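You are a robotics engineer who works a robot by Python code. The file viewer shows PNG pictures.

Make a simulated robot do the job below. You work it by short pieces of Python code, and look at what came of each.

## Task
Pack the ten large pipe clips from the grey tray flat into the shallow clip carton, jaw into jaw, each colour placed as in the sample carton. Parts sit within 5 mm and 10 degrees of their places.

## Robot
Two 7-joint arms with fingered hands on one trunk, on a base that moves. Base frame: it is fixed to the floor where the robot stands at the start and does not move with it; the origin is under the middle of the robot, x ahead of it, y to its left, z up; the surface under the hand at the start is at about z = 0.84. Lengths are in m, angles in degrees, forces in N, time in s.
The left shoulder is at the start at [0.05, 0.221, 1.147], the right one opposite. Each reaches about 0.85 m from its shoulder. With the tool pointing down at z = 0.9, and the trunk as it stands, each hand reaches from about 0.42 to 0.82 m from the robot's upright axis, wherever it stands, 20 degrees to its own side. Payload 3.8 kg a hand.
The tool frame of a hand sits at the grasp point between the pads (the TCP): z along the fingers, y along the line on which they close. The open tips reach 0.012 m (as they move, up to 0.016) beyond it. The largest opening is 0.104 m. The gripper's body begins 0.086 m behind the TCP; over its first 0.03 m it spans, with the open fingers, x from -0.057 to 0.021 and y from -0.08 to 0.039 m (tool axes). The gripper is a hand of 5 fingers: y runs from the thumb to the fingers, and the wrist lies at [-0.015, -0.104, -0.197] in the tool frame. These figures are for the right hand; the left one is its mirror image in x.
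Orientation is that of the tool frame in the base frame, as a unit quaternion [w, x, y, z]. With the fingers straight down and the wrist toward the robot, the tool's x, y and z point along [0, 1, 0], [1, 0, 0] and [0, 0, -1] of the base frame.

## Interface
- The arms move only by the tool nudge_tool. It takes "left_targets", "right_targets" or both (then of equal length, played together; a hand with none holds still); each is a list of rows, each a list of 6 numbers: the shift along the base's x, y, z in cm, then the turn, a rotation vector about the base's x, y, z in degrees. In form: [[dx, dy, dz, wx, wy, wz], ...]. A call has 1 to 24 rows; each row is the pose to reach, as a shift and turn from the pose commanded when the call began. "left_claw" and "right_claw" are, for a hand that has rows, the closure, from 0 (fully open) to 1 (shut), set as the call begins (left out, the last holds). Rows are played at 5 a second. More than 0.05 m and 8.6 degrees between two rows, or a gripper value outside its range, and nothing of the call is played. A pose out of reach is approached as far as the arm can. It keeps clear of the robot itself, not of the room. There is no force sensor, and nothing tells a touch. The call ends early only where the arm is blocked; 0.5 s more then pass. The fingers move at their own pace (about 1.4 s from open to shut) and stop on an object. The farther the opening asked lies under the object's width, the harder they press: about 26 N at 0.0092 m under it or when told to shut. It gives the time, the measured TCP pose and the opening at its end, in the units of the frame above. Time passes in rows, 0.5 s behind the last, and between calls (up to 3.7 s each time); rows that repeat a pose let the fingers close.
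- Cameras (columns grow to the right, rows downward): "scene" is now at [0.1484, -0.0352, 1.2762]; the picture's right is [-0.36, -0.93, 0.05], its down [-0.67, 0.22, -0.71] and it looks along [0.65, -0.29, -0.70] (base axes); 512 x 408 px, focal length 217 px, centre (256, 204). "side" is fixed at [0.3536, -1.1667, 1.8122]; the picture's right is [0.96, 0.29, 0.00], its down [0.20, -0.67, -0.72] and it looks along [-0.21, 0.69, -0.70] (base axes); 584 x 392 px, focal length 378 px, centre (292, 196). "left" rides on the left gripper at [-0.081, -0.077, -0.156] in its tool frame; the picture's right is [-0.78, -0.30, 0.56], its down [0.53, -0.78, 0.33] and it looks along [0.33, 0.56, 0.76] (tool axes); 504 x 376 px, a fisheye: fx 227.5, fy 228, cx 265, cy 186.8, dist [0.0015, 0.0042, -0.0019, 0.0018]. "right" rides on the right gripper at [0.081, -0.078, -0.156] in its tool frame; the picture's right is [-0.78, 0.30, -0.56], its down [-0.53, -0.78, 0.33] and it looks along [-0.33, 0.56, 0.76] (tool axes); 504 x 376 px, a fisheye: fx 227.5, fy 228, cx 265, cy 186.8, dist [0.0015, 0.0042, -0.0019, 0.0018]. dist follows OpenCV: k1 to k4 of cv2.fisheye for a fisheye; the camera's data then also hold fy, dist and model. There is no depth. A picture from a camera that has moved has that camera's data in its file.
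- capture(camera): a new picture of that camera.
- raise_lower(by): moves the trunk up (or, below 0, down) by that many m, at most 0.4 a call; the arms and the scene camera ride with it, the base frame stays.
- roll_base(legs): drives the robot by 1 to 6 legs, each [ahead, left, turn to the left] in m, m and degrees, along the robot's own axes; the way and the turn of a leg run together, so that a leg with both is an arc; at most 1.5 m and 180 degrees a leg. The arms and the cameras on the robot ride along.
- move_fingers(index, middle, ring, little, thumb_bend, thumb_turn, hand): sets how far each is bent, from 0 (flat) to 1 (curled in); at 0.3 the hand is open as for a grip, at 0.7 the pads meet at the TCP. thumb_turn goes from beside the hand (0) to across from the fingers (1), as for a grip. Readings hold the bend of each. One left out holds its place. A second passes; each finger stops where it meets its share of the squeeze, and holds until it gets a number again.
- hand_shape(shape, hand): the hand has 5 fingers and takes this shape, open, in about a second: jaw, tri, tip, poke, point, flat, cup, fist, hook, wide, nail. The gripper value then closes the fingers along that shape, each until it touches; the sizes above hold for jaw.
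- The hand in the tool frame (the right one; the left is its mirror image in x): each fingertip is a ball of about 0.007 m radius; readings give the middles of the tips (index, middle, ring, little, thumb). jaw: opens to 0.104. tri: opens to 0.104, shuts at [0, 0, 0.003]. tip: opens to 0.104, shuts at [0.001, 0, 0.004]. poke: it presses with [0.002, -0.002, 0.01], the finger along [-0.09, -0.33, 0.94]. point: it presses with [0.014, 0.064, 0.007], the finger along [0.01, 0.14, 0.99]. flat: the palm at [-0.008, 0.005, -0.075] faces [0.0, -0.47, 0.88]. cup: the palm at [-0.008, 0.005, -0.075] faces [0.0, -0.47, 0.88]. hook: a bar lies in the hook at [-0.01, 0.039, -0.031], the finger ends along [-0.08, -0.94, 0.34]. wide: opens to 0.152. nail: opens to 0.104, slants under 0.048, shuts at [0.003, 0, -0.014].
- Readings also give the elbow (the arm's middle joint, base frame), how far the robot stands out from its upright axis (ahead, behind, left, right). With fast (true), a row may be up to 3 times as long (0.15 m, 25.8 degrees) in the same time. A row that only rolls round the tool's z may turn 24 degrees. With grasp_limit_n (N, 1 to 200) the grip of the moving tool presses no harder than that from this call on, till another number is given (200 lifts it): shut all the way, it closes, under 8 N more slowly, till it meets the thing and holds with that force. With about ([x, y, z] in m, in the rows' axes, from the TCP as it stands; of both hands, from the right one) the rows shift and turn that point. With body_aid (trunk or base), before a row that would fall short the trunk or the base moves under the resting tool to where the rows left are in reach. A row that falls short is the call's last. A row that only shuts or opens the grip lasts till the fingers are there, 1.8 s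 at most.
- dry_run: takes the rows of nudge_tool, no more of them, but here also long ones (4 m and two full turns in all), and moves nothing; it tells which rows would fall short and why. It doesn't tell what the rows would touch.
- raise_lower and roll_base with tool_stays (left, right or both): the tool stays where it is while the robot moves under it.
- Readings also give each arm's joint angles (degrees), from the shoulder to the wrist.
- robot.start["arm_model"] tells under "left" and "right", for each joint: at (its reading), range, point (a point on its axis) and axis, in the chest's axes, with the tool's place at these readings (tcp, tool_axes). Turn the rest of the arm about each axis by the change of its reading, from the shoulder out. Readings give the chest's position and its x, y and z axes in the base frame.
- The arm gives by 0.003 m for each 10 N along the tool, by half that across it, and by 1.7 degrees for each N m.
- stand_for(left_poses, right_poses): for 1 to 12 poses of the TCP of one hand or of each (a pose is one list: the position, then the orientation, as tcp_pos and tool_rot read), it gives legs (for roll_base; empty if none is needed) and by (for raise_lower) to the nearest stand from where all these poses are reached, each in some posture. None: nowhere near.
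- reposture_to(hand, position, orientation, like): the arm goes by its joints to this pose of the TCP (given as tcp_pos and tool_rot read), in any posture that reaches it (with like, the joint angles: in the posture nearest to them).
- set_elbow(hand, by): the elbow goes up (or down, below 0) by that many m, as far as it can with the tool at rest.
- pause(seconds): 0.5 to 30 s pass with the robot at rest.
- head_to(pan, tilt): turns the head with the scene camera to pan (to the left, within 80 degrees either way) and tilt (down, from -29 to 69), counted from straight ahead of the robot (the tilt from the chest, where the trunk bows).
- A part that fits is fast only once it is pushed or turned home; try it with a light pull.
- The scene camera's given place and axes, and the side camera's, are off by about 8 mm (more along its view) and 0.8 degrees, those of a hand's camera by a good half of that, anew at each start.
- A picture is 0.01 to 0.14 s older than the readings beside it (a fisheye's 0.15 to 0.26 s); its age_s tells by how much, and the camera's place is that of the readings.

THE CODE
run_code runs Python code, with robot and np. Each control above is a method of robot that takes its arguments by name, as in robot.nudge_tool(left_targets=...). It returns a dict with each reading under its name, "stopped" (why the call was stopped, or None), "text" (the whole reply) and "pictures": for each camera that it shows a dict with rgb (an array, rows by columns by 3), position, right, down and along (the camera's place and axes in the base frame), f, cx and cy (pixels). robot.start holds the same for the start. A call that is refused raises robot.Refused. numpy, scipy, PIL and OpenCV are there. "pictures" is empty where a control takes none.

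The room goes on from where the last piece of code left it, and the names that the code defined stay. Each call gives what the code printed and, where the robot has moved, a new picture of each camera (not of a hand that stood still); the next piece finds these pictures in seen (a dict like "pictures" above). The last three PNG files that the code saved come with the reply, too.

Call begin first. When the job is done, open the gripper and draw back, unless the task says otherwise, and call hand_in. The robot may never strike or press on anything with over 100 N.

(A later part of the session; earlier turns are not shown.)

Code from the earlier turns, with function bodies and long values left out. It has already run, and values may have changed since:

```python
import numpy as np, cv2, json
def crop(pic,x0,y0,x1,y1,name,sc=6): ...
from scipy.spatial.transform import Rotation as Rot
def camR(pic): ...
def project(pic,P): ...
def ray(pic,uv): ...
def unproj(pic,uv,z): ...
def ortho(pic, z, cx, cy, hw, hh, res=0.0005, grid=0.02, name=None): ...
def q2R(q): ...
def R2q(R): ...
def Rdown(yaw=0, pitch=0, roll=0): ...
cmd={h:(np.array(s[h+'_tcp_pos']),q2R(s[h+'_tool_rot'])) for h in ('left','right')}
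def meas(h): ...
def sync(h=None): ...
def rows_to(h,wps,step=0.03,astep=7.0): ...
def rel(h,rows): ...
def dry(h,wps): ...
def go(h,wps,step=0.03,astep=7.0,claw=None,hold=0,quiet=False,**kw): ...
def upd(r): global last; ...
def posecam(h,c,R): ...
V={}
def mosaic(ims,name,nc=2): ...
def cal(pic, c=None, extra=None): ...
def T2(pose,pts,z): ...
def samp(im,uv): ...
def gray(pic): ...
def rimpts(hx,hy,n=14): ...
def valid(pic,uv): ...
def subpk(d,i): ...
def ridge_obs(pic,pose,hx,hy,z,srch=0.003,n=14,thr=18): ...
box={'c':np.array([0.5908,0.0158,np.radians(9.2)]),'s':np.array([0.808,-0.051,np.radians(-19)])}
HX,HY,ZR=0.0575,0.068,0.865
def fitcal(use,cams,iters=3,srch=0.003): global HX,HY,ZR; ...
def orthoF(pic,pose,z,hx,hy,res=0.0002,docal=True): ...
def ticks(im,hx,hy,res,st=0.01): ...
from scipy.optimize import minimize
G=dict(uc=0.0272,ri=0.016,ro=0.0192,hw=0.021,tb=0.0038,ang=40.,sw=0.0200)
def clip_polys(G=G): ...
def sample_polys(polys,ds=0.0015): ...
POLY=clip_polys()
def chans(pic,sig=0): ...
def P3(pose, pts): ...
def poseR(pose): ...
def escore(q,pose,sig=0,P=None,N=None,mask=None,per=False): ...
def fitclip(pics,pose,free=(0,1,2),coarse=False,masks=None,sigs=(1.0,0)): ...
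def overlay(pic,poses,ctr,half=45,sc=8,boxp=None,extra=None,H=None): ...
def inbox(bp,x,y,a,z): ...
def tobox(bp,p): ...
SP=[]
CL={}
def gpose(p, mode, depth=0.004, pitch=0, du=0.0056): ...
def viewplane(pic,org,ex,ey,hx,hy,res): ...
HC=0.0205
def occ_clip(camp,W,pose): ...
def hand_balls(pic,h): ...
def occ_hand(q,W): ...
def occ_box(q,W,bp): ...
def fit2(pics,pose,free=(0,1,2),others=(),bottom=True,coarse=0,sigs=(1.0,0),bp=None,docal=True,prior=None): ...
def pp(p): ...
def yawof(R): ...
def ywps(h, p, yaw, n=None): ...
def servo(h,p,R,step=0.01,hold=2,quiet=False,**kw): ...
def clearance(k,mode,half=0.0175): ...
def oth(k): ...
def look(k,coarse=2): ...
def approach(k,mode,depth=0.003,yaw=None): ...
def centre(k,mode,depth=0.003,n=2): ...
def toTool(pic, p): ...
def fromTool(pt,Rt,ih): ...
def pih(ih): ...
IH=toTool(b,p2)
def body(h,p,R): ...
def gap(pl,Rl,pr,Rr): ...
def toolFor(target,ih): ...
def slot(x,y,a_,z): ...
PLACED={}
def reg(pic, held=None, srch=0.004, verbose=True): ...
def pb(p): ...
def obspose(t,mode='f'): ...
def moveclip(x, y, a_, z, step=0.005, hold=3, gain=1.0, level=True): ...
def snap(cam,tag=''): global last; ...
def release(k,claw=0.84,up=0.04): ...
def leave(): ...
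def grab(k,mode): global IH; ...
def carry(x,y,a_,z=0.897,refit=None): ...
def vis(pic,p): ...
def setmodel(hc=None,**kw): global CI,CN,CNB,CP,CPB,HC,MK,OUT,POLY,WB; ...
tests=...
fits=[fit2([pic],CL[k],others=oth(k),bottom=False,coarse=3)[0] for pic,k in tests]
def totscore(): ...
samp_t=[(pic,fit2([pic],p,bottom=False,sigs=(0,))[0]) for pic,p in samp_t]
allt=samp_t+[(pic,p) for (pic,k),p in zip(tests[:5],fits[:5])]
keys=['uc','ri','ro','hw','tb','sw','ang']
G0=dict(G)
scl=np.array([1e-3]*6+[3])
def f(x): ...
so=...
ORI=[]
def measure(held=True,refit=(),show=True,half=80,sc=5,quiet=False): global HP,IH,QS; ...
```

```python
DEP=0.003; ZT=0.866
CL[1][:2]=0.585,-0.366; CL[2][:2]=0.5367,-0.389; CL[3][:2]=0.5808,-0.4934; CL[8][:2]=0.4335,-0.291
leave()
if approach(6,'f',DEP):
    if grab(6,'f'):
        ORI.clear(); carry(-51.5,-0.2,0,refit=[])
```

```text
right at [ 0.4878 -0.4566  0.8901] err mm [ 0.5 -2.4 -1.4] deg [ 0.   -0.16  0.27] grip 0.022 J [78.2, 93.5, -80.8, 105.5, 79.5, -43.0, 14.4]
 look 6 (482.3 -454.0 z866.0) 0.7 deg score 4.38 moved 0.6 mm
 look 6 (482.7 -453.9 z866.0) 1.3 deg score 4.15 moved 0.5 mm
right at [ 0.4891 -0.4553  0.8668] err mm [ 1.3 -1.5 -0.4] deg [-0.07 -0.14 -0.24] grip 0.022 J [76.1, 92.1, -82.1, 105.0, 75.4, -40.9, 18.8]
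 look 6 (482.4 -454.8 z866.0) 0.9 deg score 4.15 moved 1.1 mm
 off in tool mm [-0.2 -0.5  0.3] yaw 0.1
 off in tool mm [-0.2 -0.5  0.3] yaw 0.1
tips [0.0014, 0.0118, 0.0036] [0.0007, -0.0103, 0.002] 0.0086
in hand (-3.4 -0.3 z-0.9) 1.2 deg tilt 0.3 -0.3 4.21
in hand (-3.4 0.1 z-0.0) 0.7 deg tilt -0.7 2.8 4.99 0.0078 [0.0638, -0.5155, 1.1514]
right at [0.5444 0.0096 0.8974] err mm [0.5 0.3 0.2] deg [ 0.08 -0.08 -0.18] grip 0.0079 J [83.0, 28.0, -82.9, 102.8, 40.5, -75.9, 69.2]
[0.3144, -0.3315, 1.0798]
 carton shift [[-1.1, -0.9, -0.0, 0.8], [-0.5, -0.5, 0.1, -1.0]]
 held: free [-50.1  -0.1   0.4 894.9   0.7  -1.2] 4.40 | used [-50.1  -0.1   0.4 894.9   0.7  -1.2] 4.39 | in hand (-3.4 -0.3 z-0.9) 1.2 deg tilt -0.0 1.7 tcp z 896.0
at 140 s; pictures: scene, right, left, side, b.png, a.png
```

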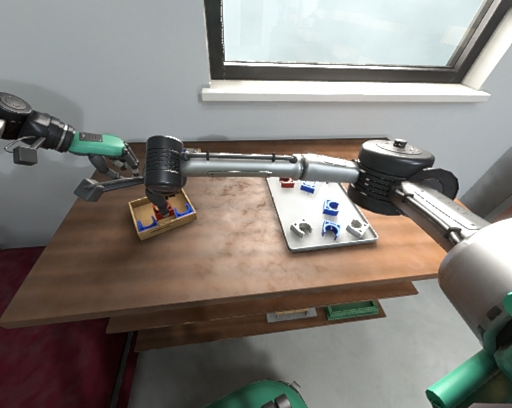

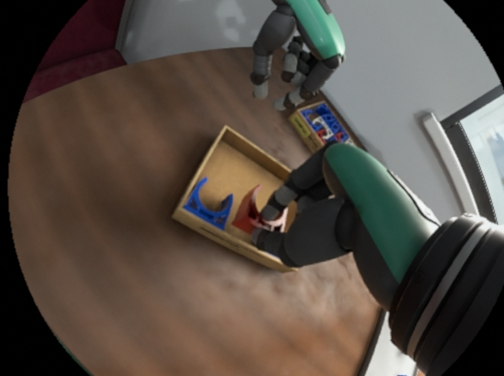

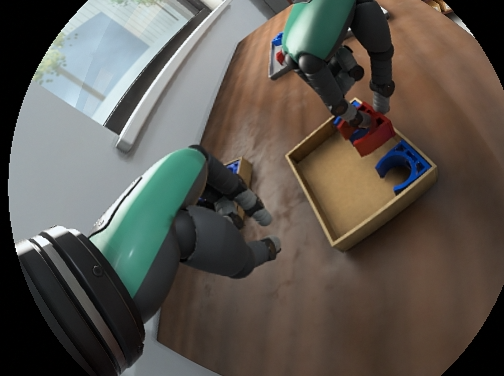

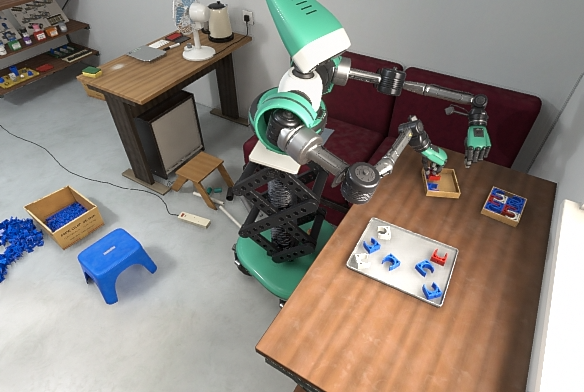

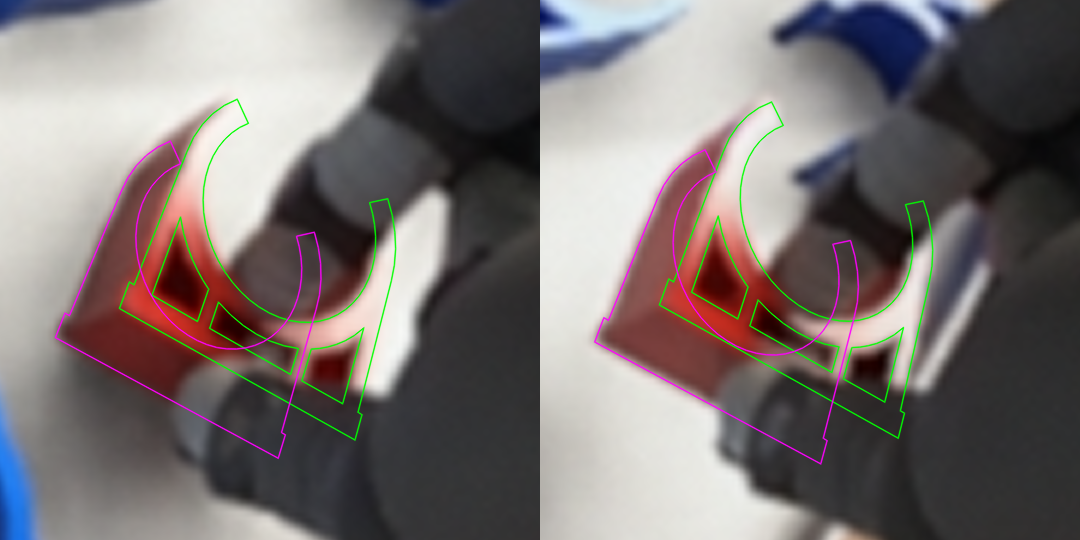

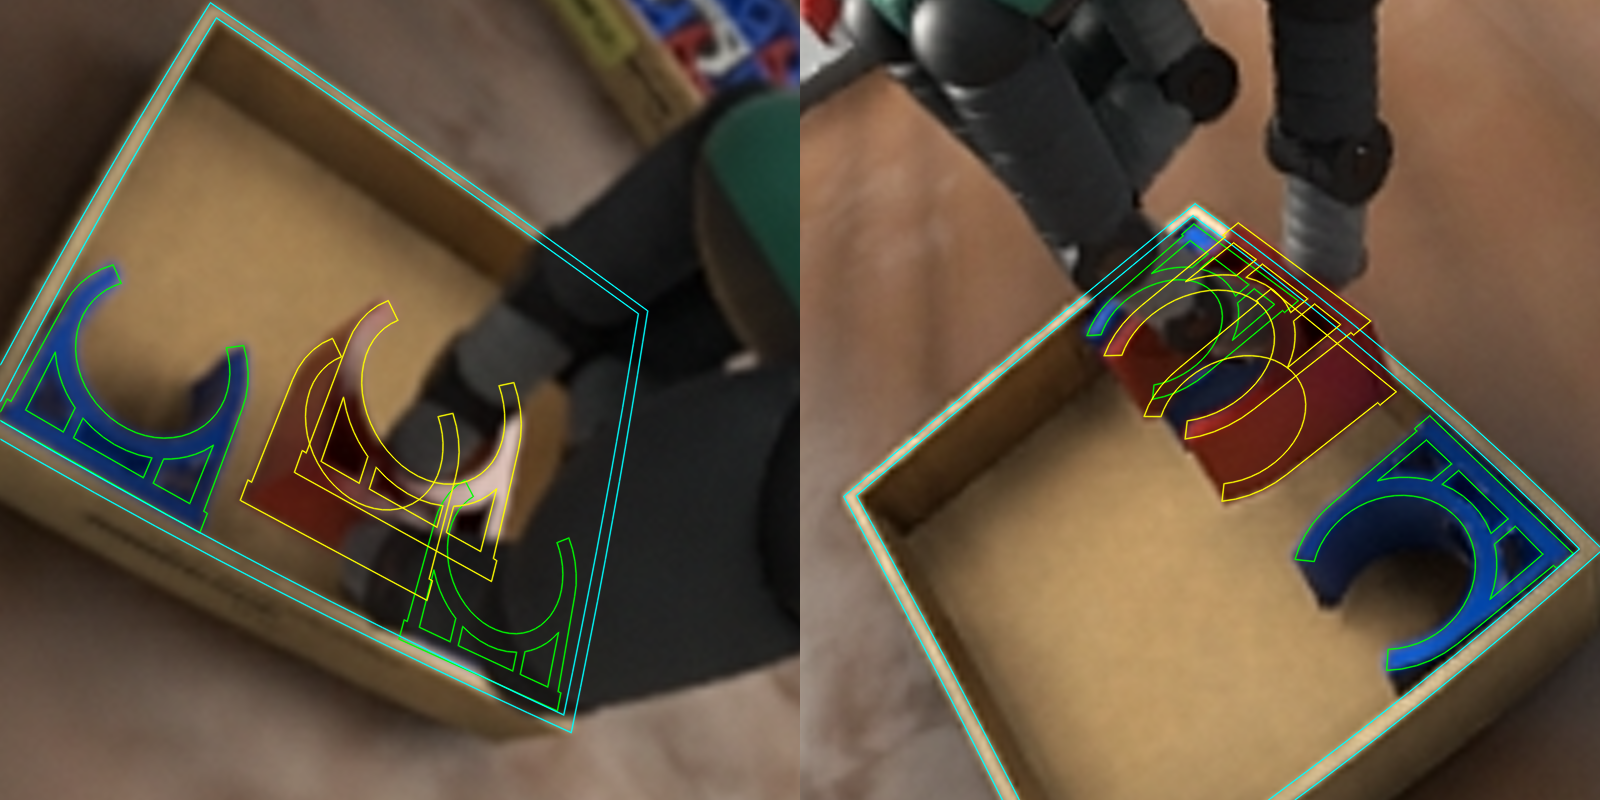

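```python
def errto(x,y,a_):
    t=slot(x,y,a_,0.88); d=[]
    for pt_ in ([0,0.021],[0,-0.021],[0.04,0.014],[0.04,-0.014]):
        for zz in (0,-HC): d.append(np.linalg.norm((P3(HP,[*pt_,zz])-P3(t,[*pt_,zz]))[:2]))
    return max(d)*1000
def insert(entry,final,a_,ztcp=0.8772,tol=0.9,zh=0.889):
    for i in range(4):
        moveclip(*entry,a_,zh,gain=1.0 if i==0 else 0.8); measure(show=False)
        e=errto(*entry,a_); print('  worst corner %.1f'%e)
        if e<tol: break
    if e>tol*1.6: measure(); print('NOT ALIGNED'); return False
    ih0=IH
    go('right',[(cmd['right'][0]+[0,0,0.8805-HP[3]],None)],step=0.003,hold=3,quiet=True); measure(show=False)
    da=np.degrees((Rot.from_quat(ORI[-1])*ih0[1].inv()).magnitude()); dz=(ih0[0][2]-IH[0][2])*1000
    print('  in-hand change deg %.1f, up mm %.1f, worst corner %.1f'%(da,dz,errto(*entry,a_)))
    if da>3.5 or dz>2: measure(); print('TOUCHED'); return False
    for i in range(3):
        zf=ztcp+(HP[3]-QS[0]['right_p'][2])
        moveclip(*final,a_,zf,step=0.003,gain=0.85); measure(show=True)
        e=errto(*final,a_); print('  worst corner %.1f'%e)
        if e<0.8 and QS[0]['right_p'][2]<ztcp+0.0012: break
    return e<1.3
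ok=insert((-52.3,-0.2),(-54.2,-0.2),0)
import shutil; shutil.copy('a.png','c.png')
if ok: release(6)
```

```text
move mm [-2.2 -0.5 -5.9] deg [-0.9  1.1 -0.4]
 carton shift [[-1.4, -0.6, 0.1, 0.7], [-0.6, -0.5, 0.1, -1.1]]
 held: free [-51.8  -0.7  -0.1 888.9  -0.2   0.2] 4.23 | used [-51.8  -0.7  -0.1 888.9  -0.2   0.1] 4.25 | in hand (-3.3 -0.4 z-1.0) 1.3 deg tilt -0.0 1.9 tcp z 890.0
  worst corner 0.8
 carton shift [[-0.8, -0.4, 0.1, 0.9], [-0.6, -0.4, 0.1, -1.1]]
 held: free [-51.4  -0.8  -0.1 880.2  -0.    0.7] 4.26 | used [-51.4  -0.7  -0.1 880.2  -0.2   0.3] 4.26 | in hand (-3.1 -0.7 z-1.4) 1.3 deg tilt 0.2 2.3 tcp z 881.8
  in-hand change deg 0.6, up mm -0.5, worst corner 1.1
move mm [-2.4  0.1 -3.9] deg [ 0.2 -0.2  0.1]
 carton shift [[-1.0, -0.5, 0.1, 0.8], [-0.6, -0.4, 0.0, -1.0]]
 held: free [-54.2  -0.6   0.8 876.   -0.2  -0.5] 3.81 | used [-54.2  -0.6   0.6 876.1   0.2  -0. ] 3.80 | in hand (-3.1 -0.7 z-1.6) 1.6 deg tilt -0.5 1.4 tcp z 877.6
  worst corner 0.4
right at [0.54   0.0075 0.8786] err mm [ 0.7 -1.4 -0.4] deg [0.2  0.07 0.07] grip 0.0159 J [81.4, 27.7, -83.9, 102.2, 39.3, -75.5, 69.4]
 carton shift [[-0.6, -1.1, 0.1, 1.0], [-0.4, -0.1, 0.1, -1.0]]
 placed 4 [-54.2  43.2  -0.  864.5] score 5.16 moved 0.3
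 placed 5 [-54.6 -43.9   0.8 864.5] score 6.13 moved 0.1
 placed 6 [-54.7  -0.6   0.7 864.5] score 5.35 moved 0.5
at 147 s; pictures: scene, right, side, c.png, a.png
```

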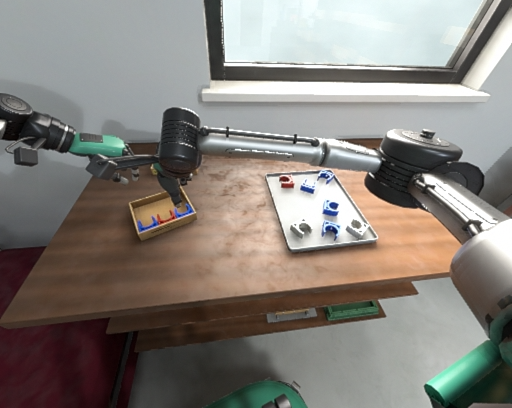

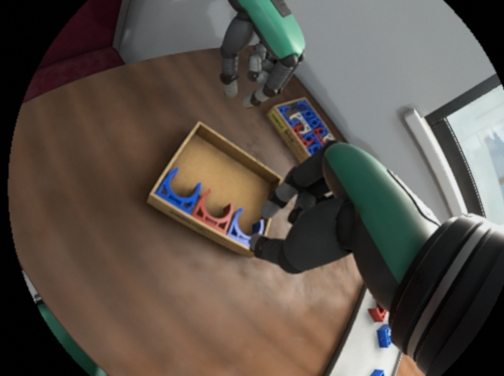

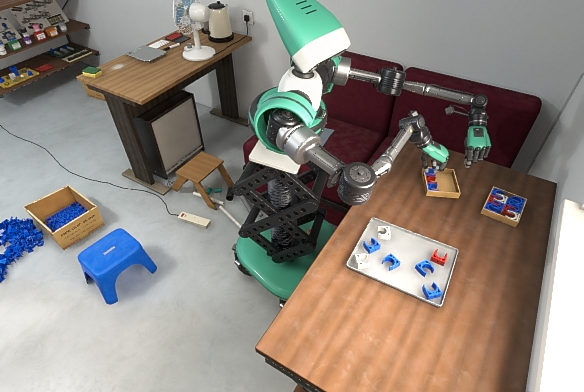

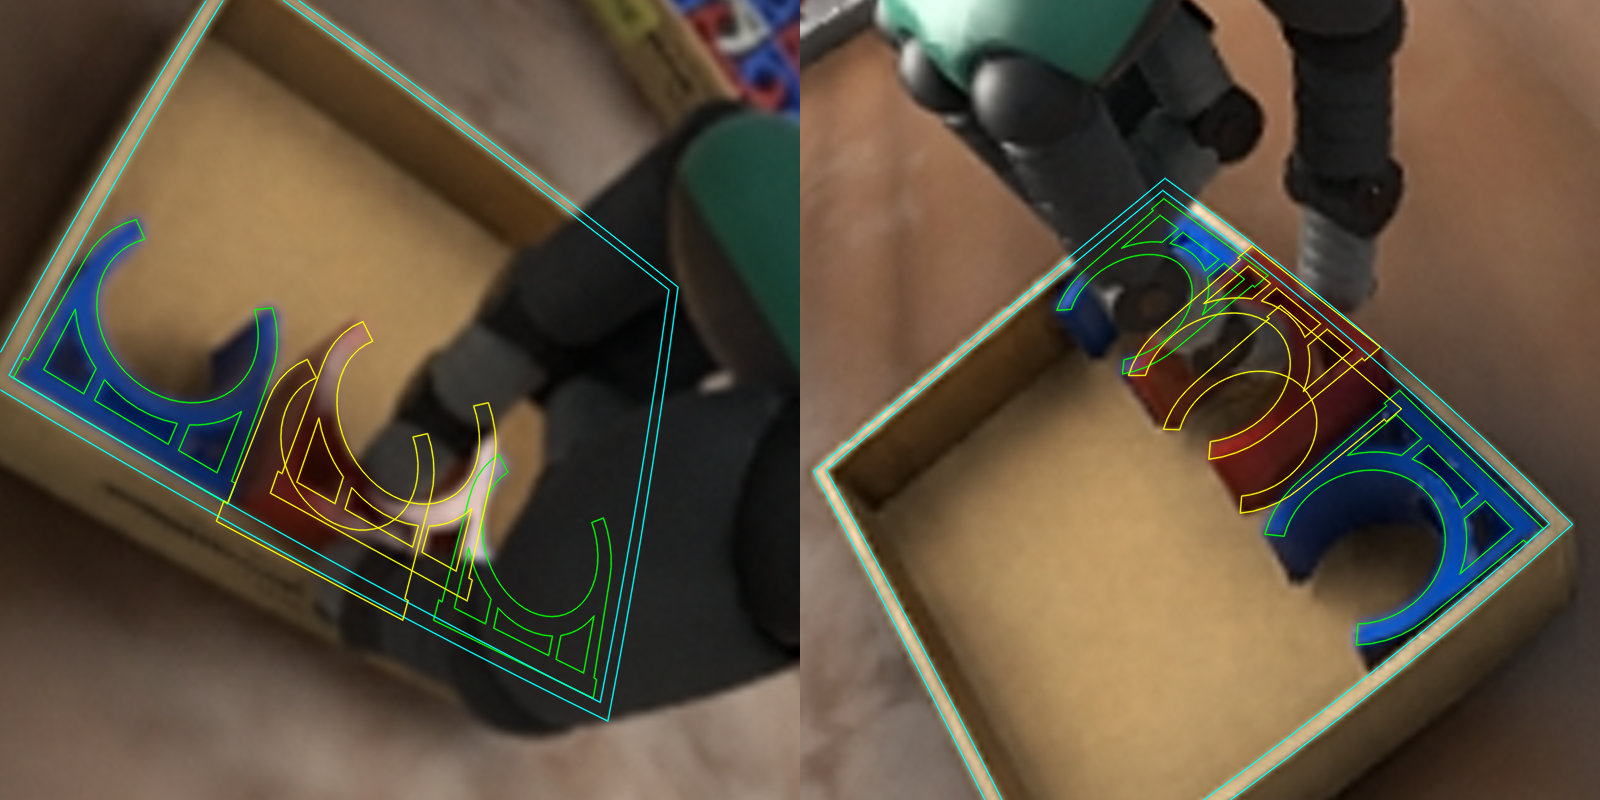

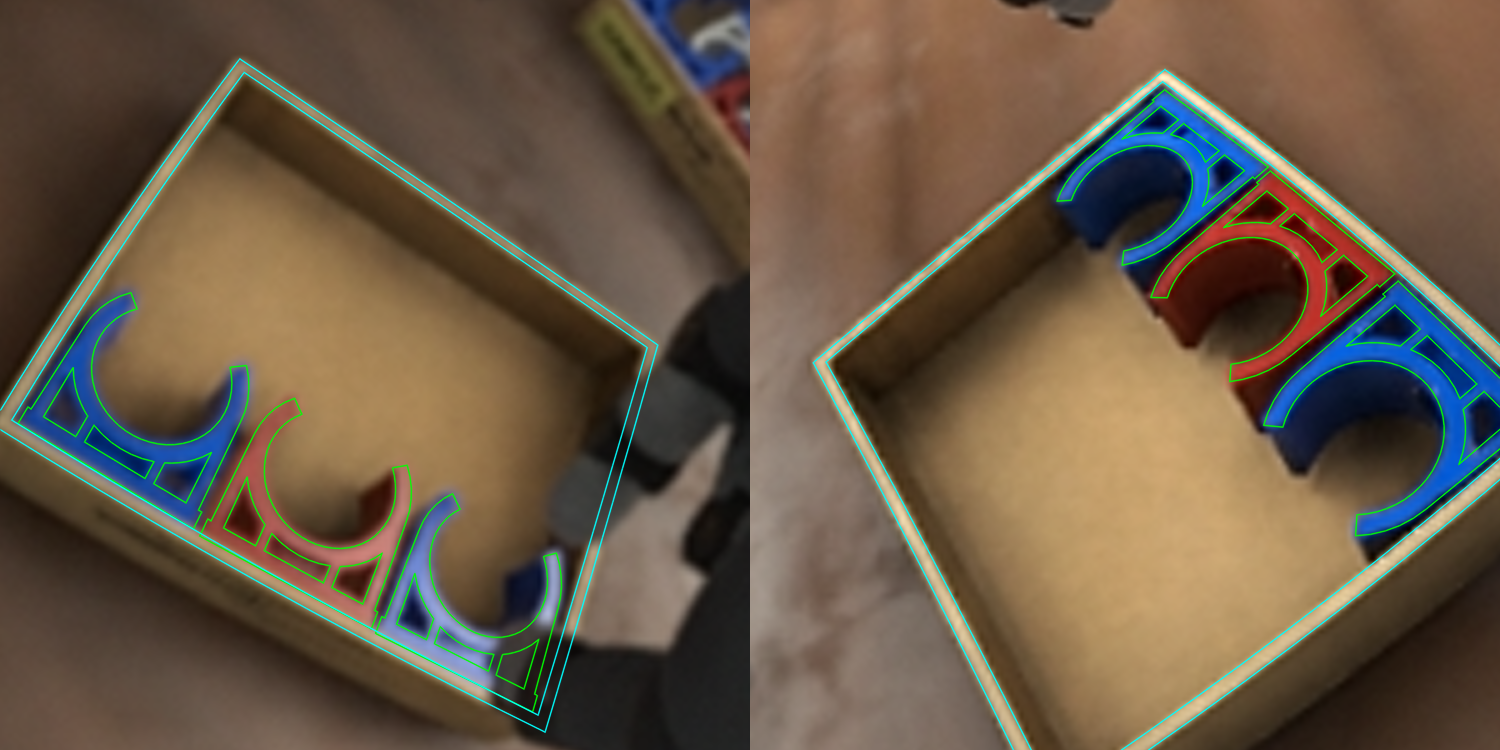

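```python
leave()
CL[7][:2]=0.4600,-0.3945
print(clearance(7,'t'))
if approach(7,'t',DEP):
    if grab(7,'t'):
        ORI.clear(); carry(51.5,41.5,180,refit=[])
```

```text
[np.float64(50.3), np.float64(49.0), np.float64(53.0)]
right at [ 0.4569 -0.4007  0.8905] err mm [ 0.5 -1.9 -1. ] deg [ 0.22 -0.08 -0.04] grip 0.0185 J [70.9, 90.4, -72.2, 99.4, 118.0, -54.8, -53.1]
 look 7 (460.5 -393.2 z866.0) -129.0 deg score 3.82 moved 1.3 mm
 look 7 (460.6 -393.5 z866.0) -129.3 deg score 3.99 moved 0.3 mm
right at [ 0.4585 -0.3972  0.8666] err mm [ 1.9 -0.1 -0.3] deg [-0.01 -0.14 -0.21] grip 0.0185 J [68.7, 89.3, -73.6, 98.7, 118.1, -51.6, -54.7]
 look 7 (460.5 -394.4 z866.0) -129.2 deg score 3.79 moved 0.9 mm
 off in tool mm [-0.4 -1.2 -0.1] yaw 0.2
 look 7 (461.3 -394.6 z866.0) -128.9 deg score 3.99 moved 0.9 mm
 off in tool mm [-0.8  0.9  0.1] yaw 0.1
tips [0.0011, 0.0105, 0.0038] [0.0004, -0.011, 0.003] 0.0047
in hand (6.5 -0.1 z-0.7) -176.8 deg tilt -0.0 -0.2 3.45
in hand (6.8 -0.3 z-1.1) -177.8 deg tilt 1.6 -1.7 4.39 0.0047 [0.0771, -0.5135, 1.1446]
right at [0.6284 0.0661 0.898 ] err mm [-0.2 -0.1  0.1] deg [ 0.15 -0.08  0.05] grip 0.0047 J [85.6, 9.7, -81.5, 71.8, 44.7, -68.7, 59.8]
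[0.3349, -0.2435, 1.0845]
 carton shift [[-1.5, -1.1, 0.1, 0.8], [-0.4, -1.4, 0.3, -0.4]]
 held: free [ 52.7  42.9 179.3 896.7  -0.8   0.1] 4.08 | used [ 52.7  42.8 179.3 896.6  -0.8   0.1] 4.08 | in hand (6.1 0.5 z-0.1) -178.6 deg tilt 1.0 -1.6 tcp z 896.6
at 166 s; pictures: scene, right, left, side, b.png, a.png
```

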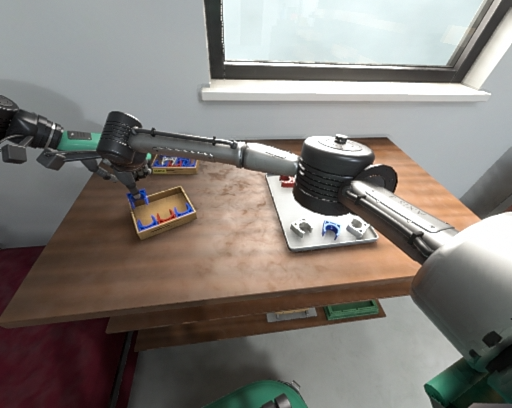

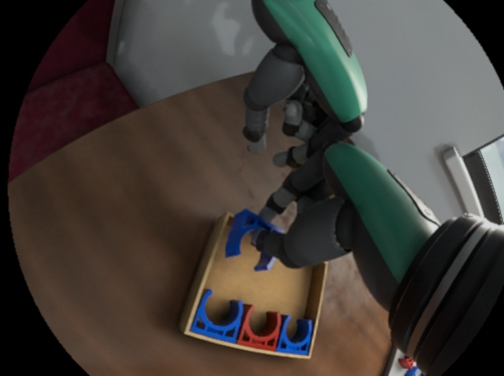

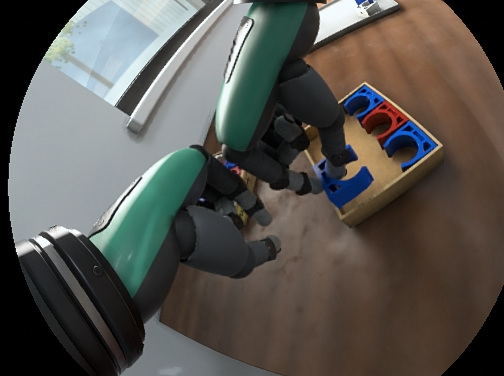

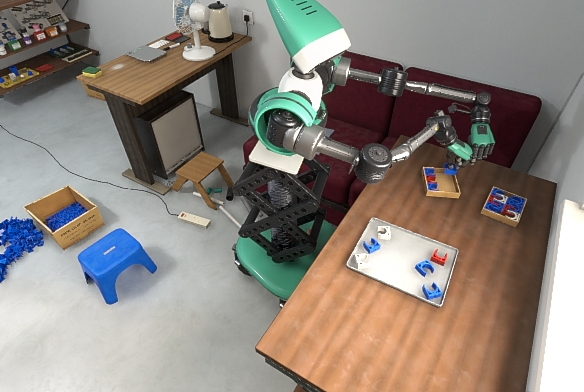

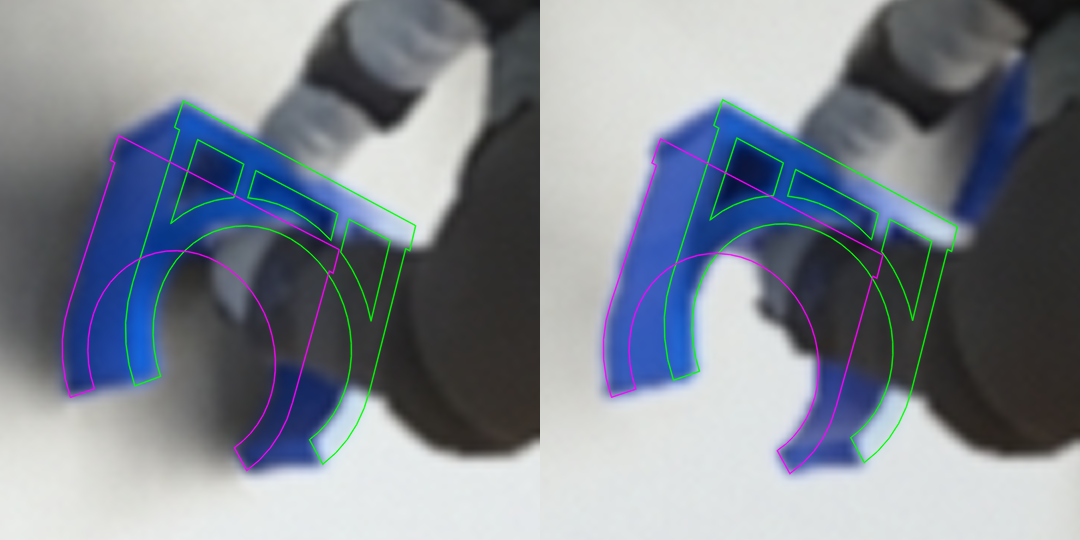

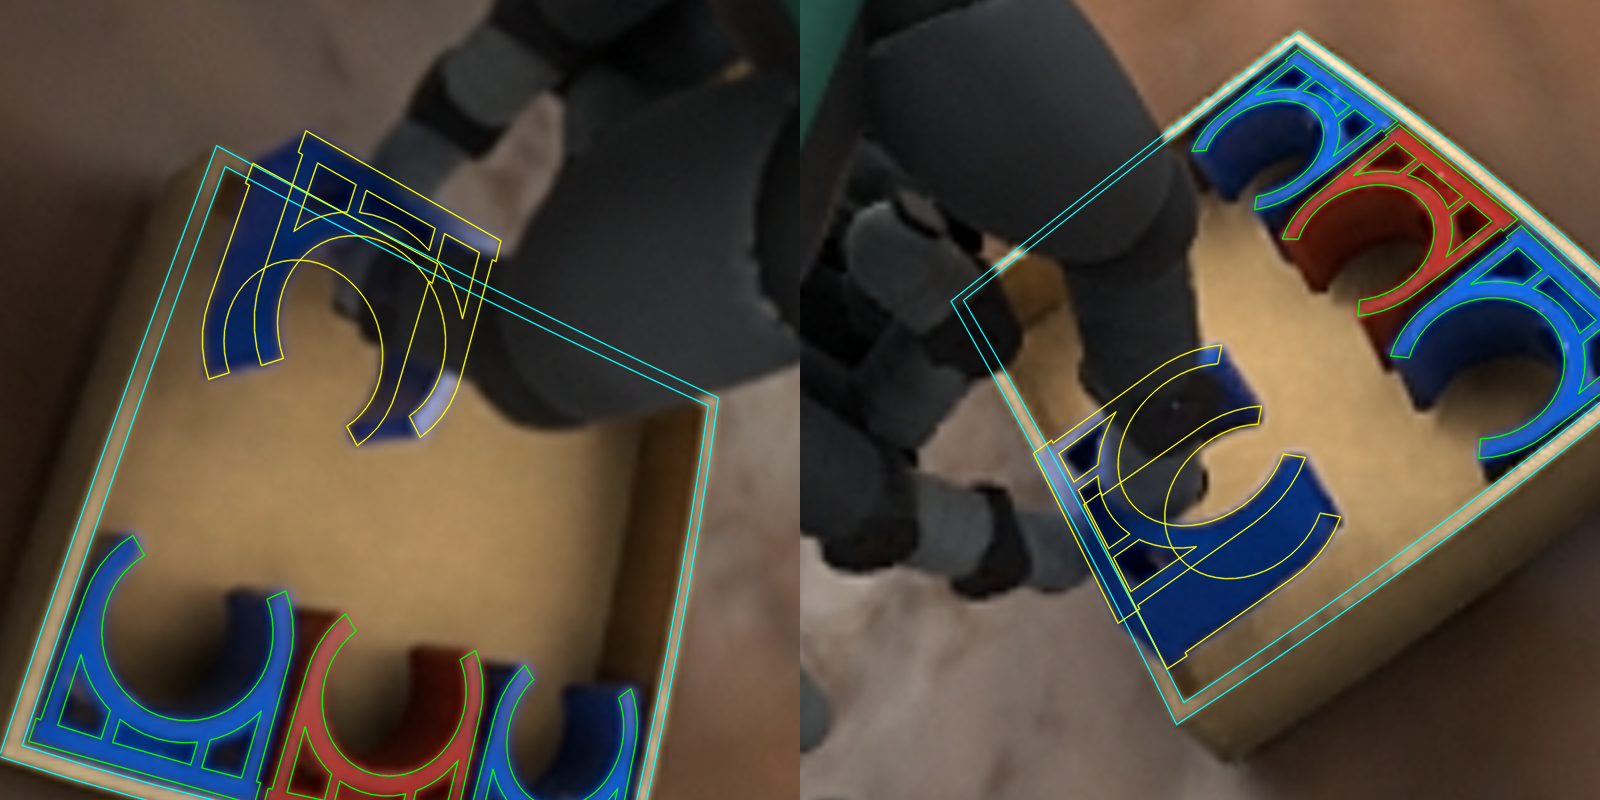

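```python
ok=insert((52.3,42.0),(54.3,43.6),180,ztcp=0.878)
shutil.copy('a.png','c.png')
if ok: release(7)
```

```text
move mm [-0.2 -1.  -7.6] deg [-0.8 -0.   0.7]
 carton shift [[-1.4, -0.7, 0.2, 1.4], [-0.4, -1.3, 0.3, -0.4]]
 held: free [ 52.7  41.3 180.3 889.1  -0.3   1.3] 3.78 | used [ 52.7  41.2 180.1 889.   -0.1   0.8] 3.79 | in hand (6.2 0.6 z0.2) -178.0 deg tilt 0.7 -0.6 tcp z 888.7
  worst corner 1.0
move mm [-0.4  0.6  0.1] deg [-0.2  0.6 -0. ]
 carton shift [[-1.2, -0.6, 0.1, 0.8], [-0.4, -1.4, 0.3, -0.3]]
 held: free [ 51.8  41.6 179.6 888.6   0.   -0.4] 3.94 | used [ 51.7  41.6 179.9 888.7   0.   -0. ] 3.96 | in hand (6.0 0.6 z0.1) -178.7 deg tilt 0.9 -1.6 tcp z 888.4
  worst corner 0.7
 carton shift [[-1.5, -0.5, 0.2, 1.0], [-0.5, -1.5, 0.3, -0.3]]
 held: free [ 52.7  41.8 179.9 880.9   0.1  -0.2] 3.78 | used [ 52.6  41.7 180.  881.   -0.   -0. ] 3.79 | in hand (6.2 0.5 z-0.1) -178.4 deg tilt 0.9 -1.4 tcp z 880.9
  in-hand change deg 0.2, up mm -0.3, worst corner 0.4
move mm [ 1.1  1.8 -2.5] deg [ 0. -0.  0.]
 carton shift [[-1.3, -1.0, 0.2, 1.6], [-0.4, -1.4, 0.3, -0.5]]
 held: free [ 53.5  43.7 179.3 877.6   0.2  -0.5] 3.73 | used [ 53.5  43.8 179.6 877.7   0.1  -0.4] 3.73 | in hand (6.4 0.1 z-0.3) -179.1 deg tilt 1.1 -1.7 tcp z 877.8
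  worst corner 1.2
move mm [ 0.7 -0.1  0.1] deg [ 0.1 -0.3  0.3]
 carton shift [[-1.3, -0.9, 0.1, 1.0], [-0.5, -1.5, 0.3, -0.3]]
 held: free [ 54.8  43.  179.7 878.   -0.1  -0.8] 3.77 | used [ 54.8  43.1 180.  878.1   0.   -0.6] 3.78 | in hand (6.5 -0.0 z-0.6) -179.2 deg tilt 0.9 -2.0 tcp z 878.6
  worst corner 0.8
right at [0.6309 0.0668 0.8803] err mm [ 1.1 -0.7  0.5] deg [-0.    0.07  0.03] grip 0.0167 J [84.3, 8.7, -82.2, 69.5, 44.1, -67.1, 58.2]
 carton shift [[-1.7, -0.7, 0.1, 1.3], [-0.3, -1.2, 0.2, -0.6]]
 placed 4 [-54.4  43.1   0.  864.5] score 5.56 moved 0.2
 placed 5 [-54.7 -44.    1.1 864.5] score 5.87 moved 0.1
 placed 6 [-54.8  -0.6   0.3 864.5] score 5.67 moved 0.2
 placed 7 [ 54.8  43.1 179.7 864.5] score 4.74 moved 0.1
at 176 s; pictures: scene, right, side, c.png, a.png
```

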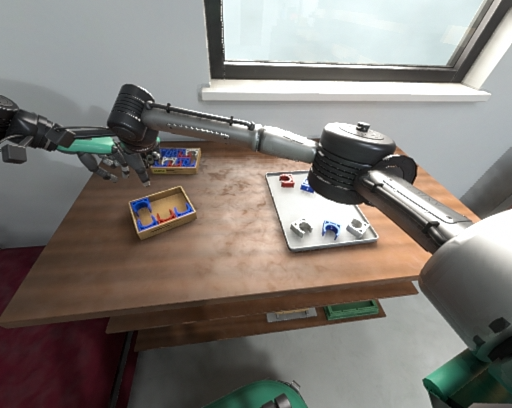

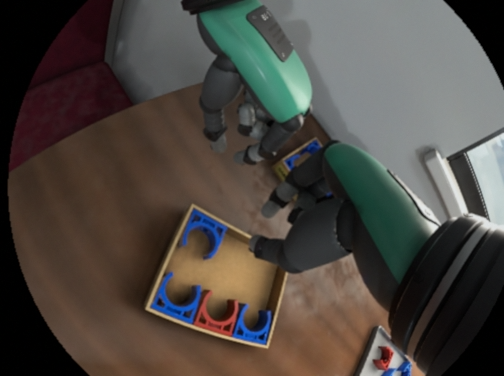

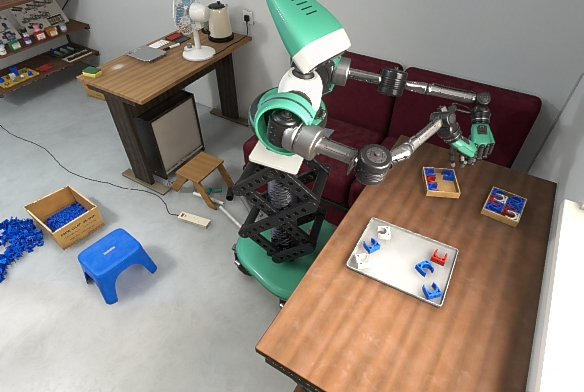

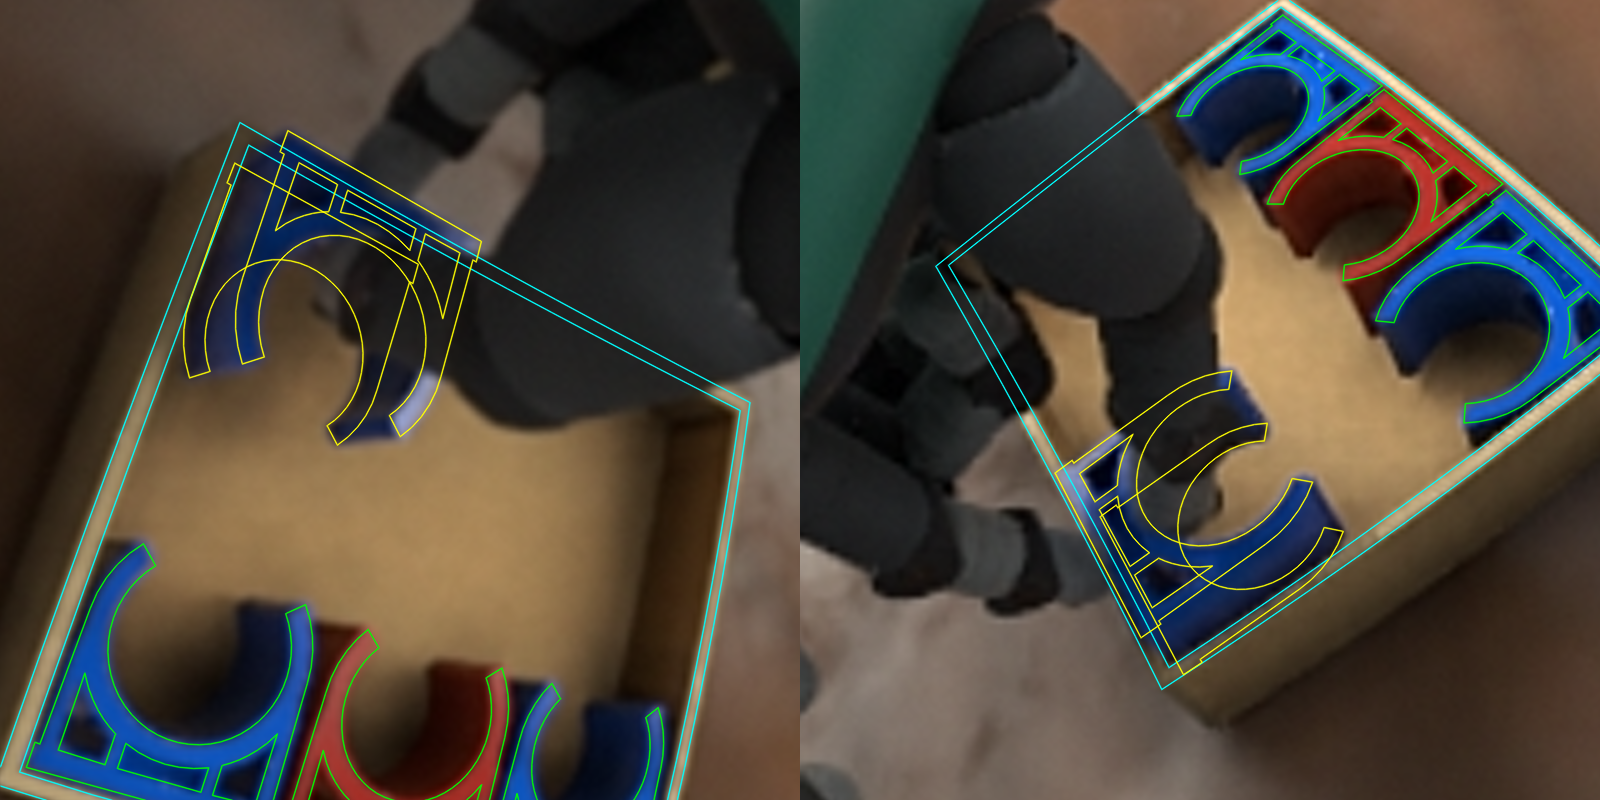

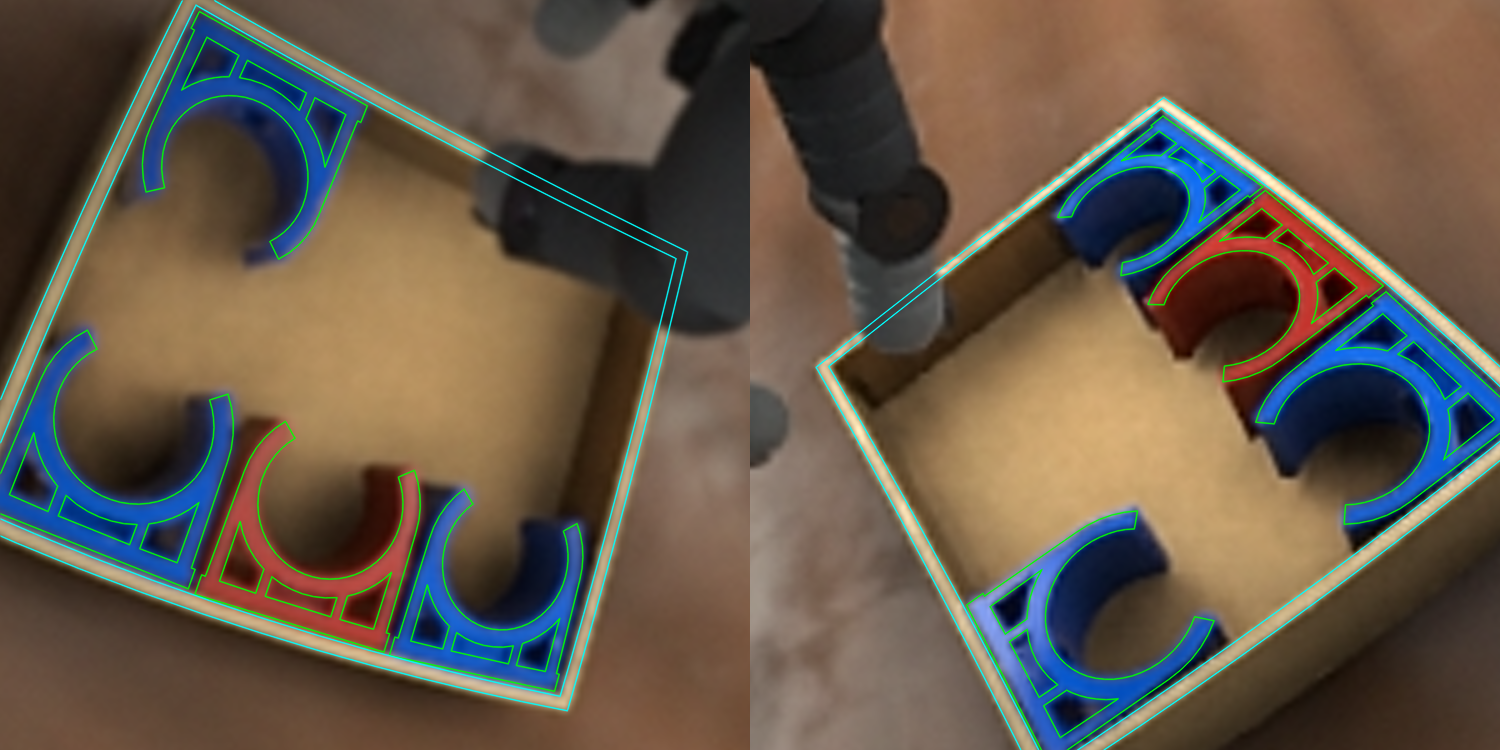

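```python
leave()
if approach(8,'t',DEP):
    if grab(8,'t'):
        ORI.clear(); carry(51.5,-41.5,180,refit=[])
```

```text
right at [ 0.4287 -0.2933  0.8912] err mm [ 0.7 -1.1 -0.3] deg [ 0.14  0.18 -0.25] grip 0.0211 J [71.9, 93.6, -75.7, 132.4, 61.7, -48.4, 37.1]
 look 8 (433.3 -290.3 z866.0) 192.6 deg score 4.04 moved 0.7 mm
 look 8 (433.8 -291.0 z866.0) 192.6 deg score 3.83 moved 1.0 mm
right at [ 0.4293 -0.2926  0.8663] err mm [ 1.6 -1.6 -1.1] deg [0.32 0.06 0.03] grip 0.0211 J [69.3, 92.4, -77.6, 131.4, 57.1, -45.6, 39.1]
 look 8 (434.5 -291.4 z866.0) 193.0 deg score 3.73 moved 0.9 mm
 off in tool mm [-1.3  0.4  0.2] yaw 0.2
 look 8 (433.6 -291.5 z866.0) 193.0 deg score 3.51 moved 0.9 mm
 off in tool mm [ 0.4 -0.8 -0. ] yaw 0.2
tips [0.0014, 0.0113, 0.0033] [0.0007, -0.0097, 0.0034] 0.0082
in hand (8.1 0.7 z-0.5) -177.7 deg tilt -0.1 -0.3 3.31
in hand (8.0 0.3 z-1.4) -179.8 deg tilt 0.7 -3.2 3.66 0.0071 [0.0599, -0.5131, 1.1495]
right at [ 0.6412 -0.019   0.8979] err mm [ 0.3 -2.2 -0. ] deg [ 0.18 -0.13 -0.12] grip 0.0072 J [83.8, 23.3, -79.6, 80.8, 45.6, -65.4, 53.5]
[0.3212, -0.3106, 1.0827]
 carton shift [[-1.5, -2.2, 0.0, 1.4], [-1.0, -1.1, 0.2, -0.4]]
 held: free [ 52.4 -39.6 183.1 896.9  -1.1   0.4] 4.47 | used [ 52.4 -39.6 183.1 896.9  -1.1   0.4] 4.46 | in hand (7.3 1.7 z0.1) -176.6 deg tilt -0.4 -3.0 tcp z 896.4
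at 195 s; pictures: scene, right, left, side, b.png, a.png
```

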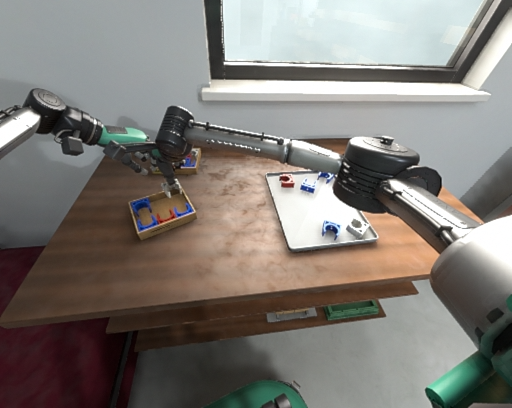

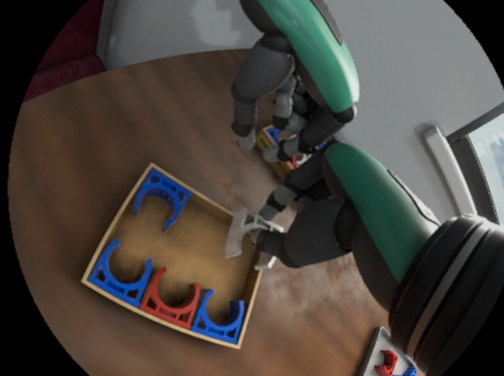

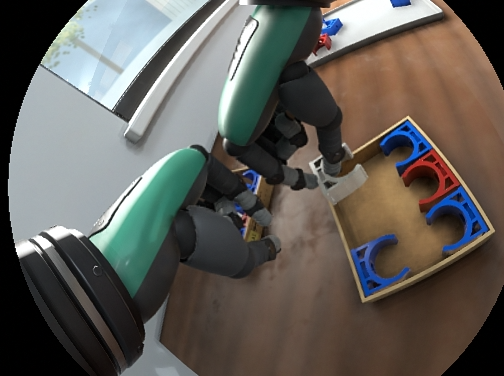

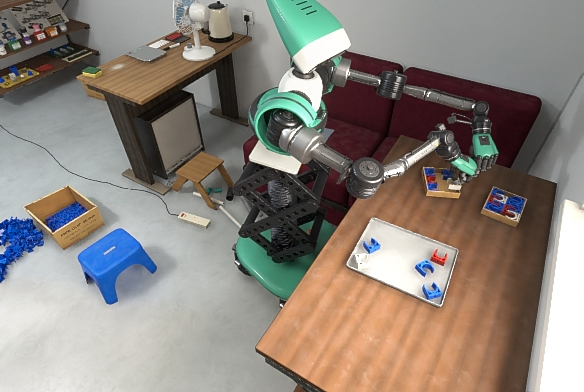

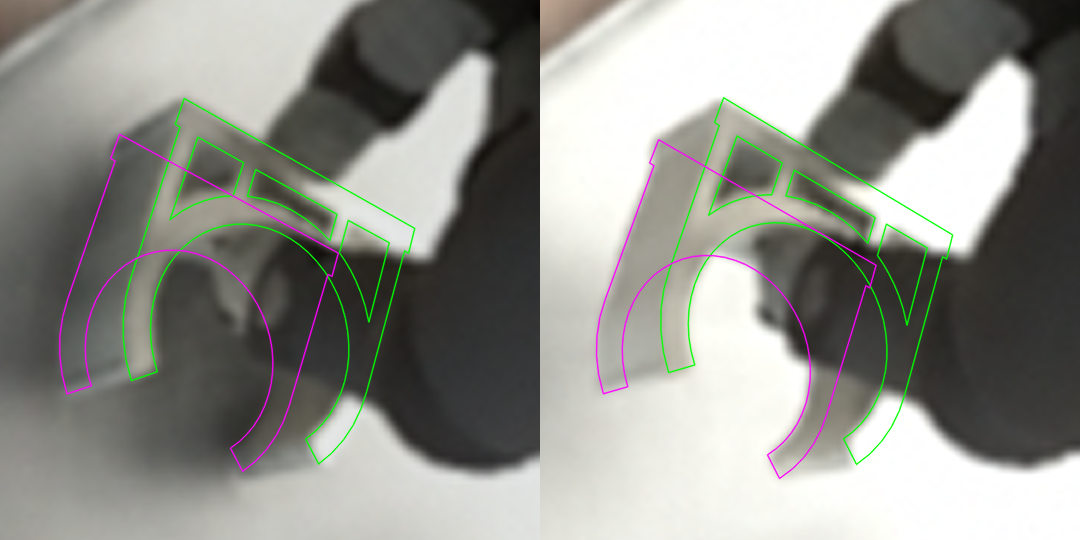

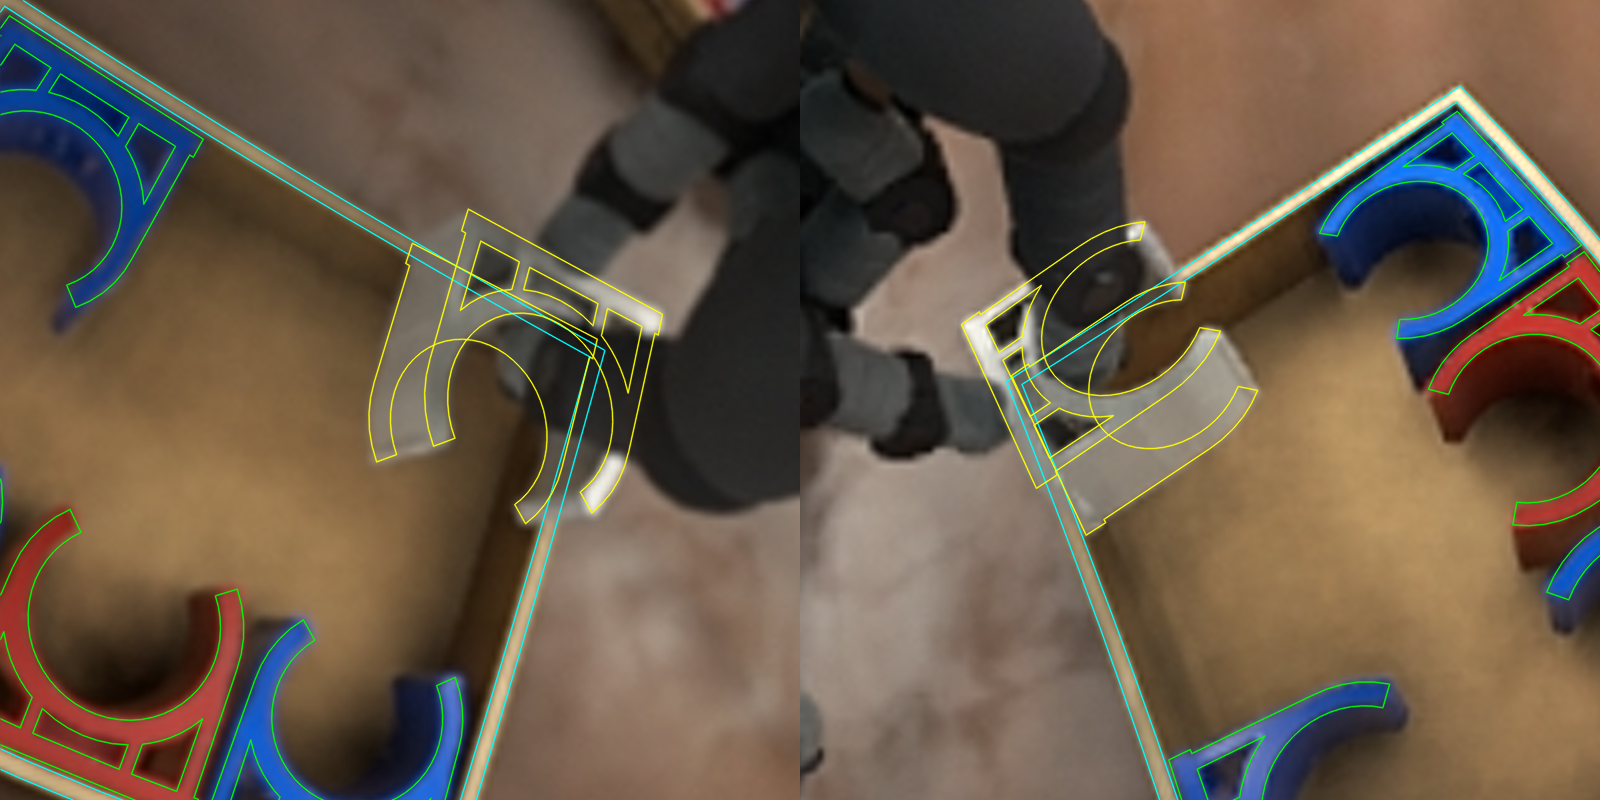

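```python
ok=insert((52.3,-42.0),(54.3,-43.7),180,ztcp=0.878)
shutil.copy('a.png','c.png')
if ok: release(8)
```

```text
move mm [ 0.2 -2.  -7.8] deg [-1.1  0.2 -3.1]
 carton shift [[-1.2, -0.3, 0.0, 1.1], [-0.9, -1.1, 0.2, -0.4]]
 held: free [ 52.1 -43.1 177.9 889.4  -0.4   1.5] 4.22 | used [ 52.  -42.6 179.  889.4  -0.2   0.6] 4.06 | in hand (7.1 1.9 z0.0) -178.7 deg tilt -0.7 -1.3 tcp z 889.0
  worst corner 0.9
 carton shift [[-1.0, -0.5, 0.1, 0.7], [-1.0, -1.1, 0.2, -0.4]]
 held: free [ 51.2 -42.4 177.9 881.5  -0.5   1.1] 4.34 | used [ 51.3 -42.2 178.6 881.4  -0.2   0.8] 4.26 | in hand (6.9 2.0 z0.4) -178.8 deg tilt -0.8 -1.6 tcp z 880.8
  in-hand change deg 1.3, up mm 0.3, worst corner 1.6
move mm [ 2.8 -1.  -2.3] deg [-0.3  0.6  1.2]
 carton shift [[-1.2, -0.9, 0.1, 1.3], [-0.9, -1.0, 0.1, -0.5]]
 held: free [ 54.3 -43.3 179.3 878.7  -0.    0.1] 4.34 | used [ 54.3 -43.4 179.  878.7  -0.2   0.5] 4.33 | in hand (6.9 2.1 z0.6) -178.4 deg tilt -0.6 -2.0 tcp z 877.8
  worst corner 1.1
move mm [ 0.1 -0.4  0.2] deg [-0.2  0.4  0.8]
 carton shift [[-0.8, -0.8, 0.2, 0.9], [-0.8, -1.0, 0.2, -0.4]]
 held: free [ 54.6 -43.5 179.8 878.3  -0.7  -0.1] 4.43 | used [ 54.6 -43.6 180.  878.2  -0.4   0.2] 4.42 | in hand (6.9 2.1 z0.4) -178.8 deg tilt -1.1 -2.2 tcp z 877.7
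  worst corner 0.5
right at [ 0.6453 -0.0202  0.8793] err mm [ 1.3 -0.   0.2] deg [ 0.37 -0.33  0.12] grip 0.014 J [82.8, 21.6, -80.3, 77.9, 44.4, -65.4, 53.5]
 carton shift [[-1.1, -1.0, 0.3, 1.1], [-0.8, -1.0, 0.3, -0.5]]
 placed 4 [-54.3  43.4  -0.1 864.5] score 4.97 moved 0.3
 placed 5 [-54.6 -44.    1.  864.5] score 5.70 moved 0.1
 placed 6 [-54.4  -0.4   0.2 864.5] score 4.95 moved 0.4
 placed 7 [ 55.1  43.2 180.1 864.5] score 4.40 moved 0.3
 placed 8 [ 53.9 -43.6 181.6 864.5] score 7.31 moved 0.9
at 204 s; pictures: scene, right, side, c.png, a.png
```

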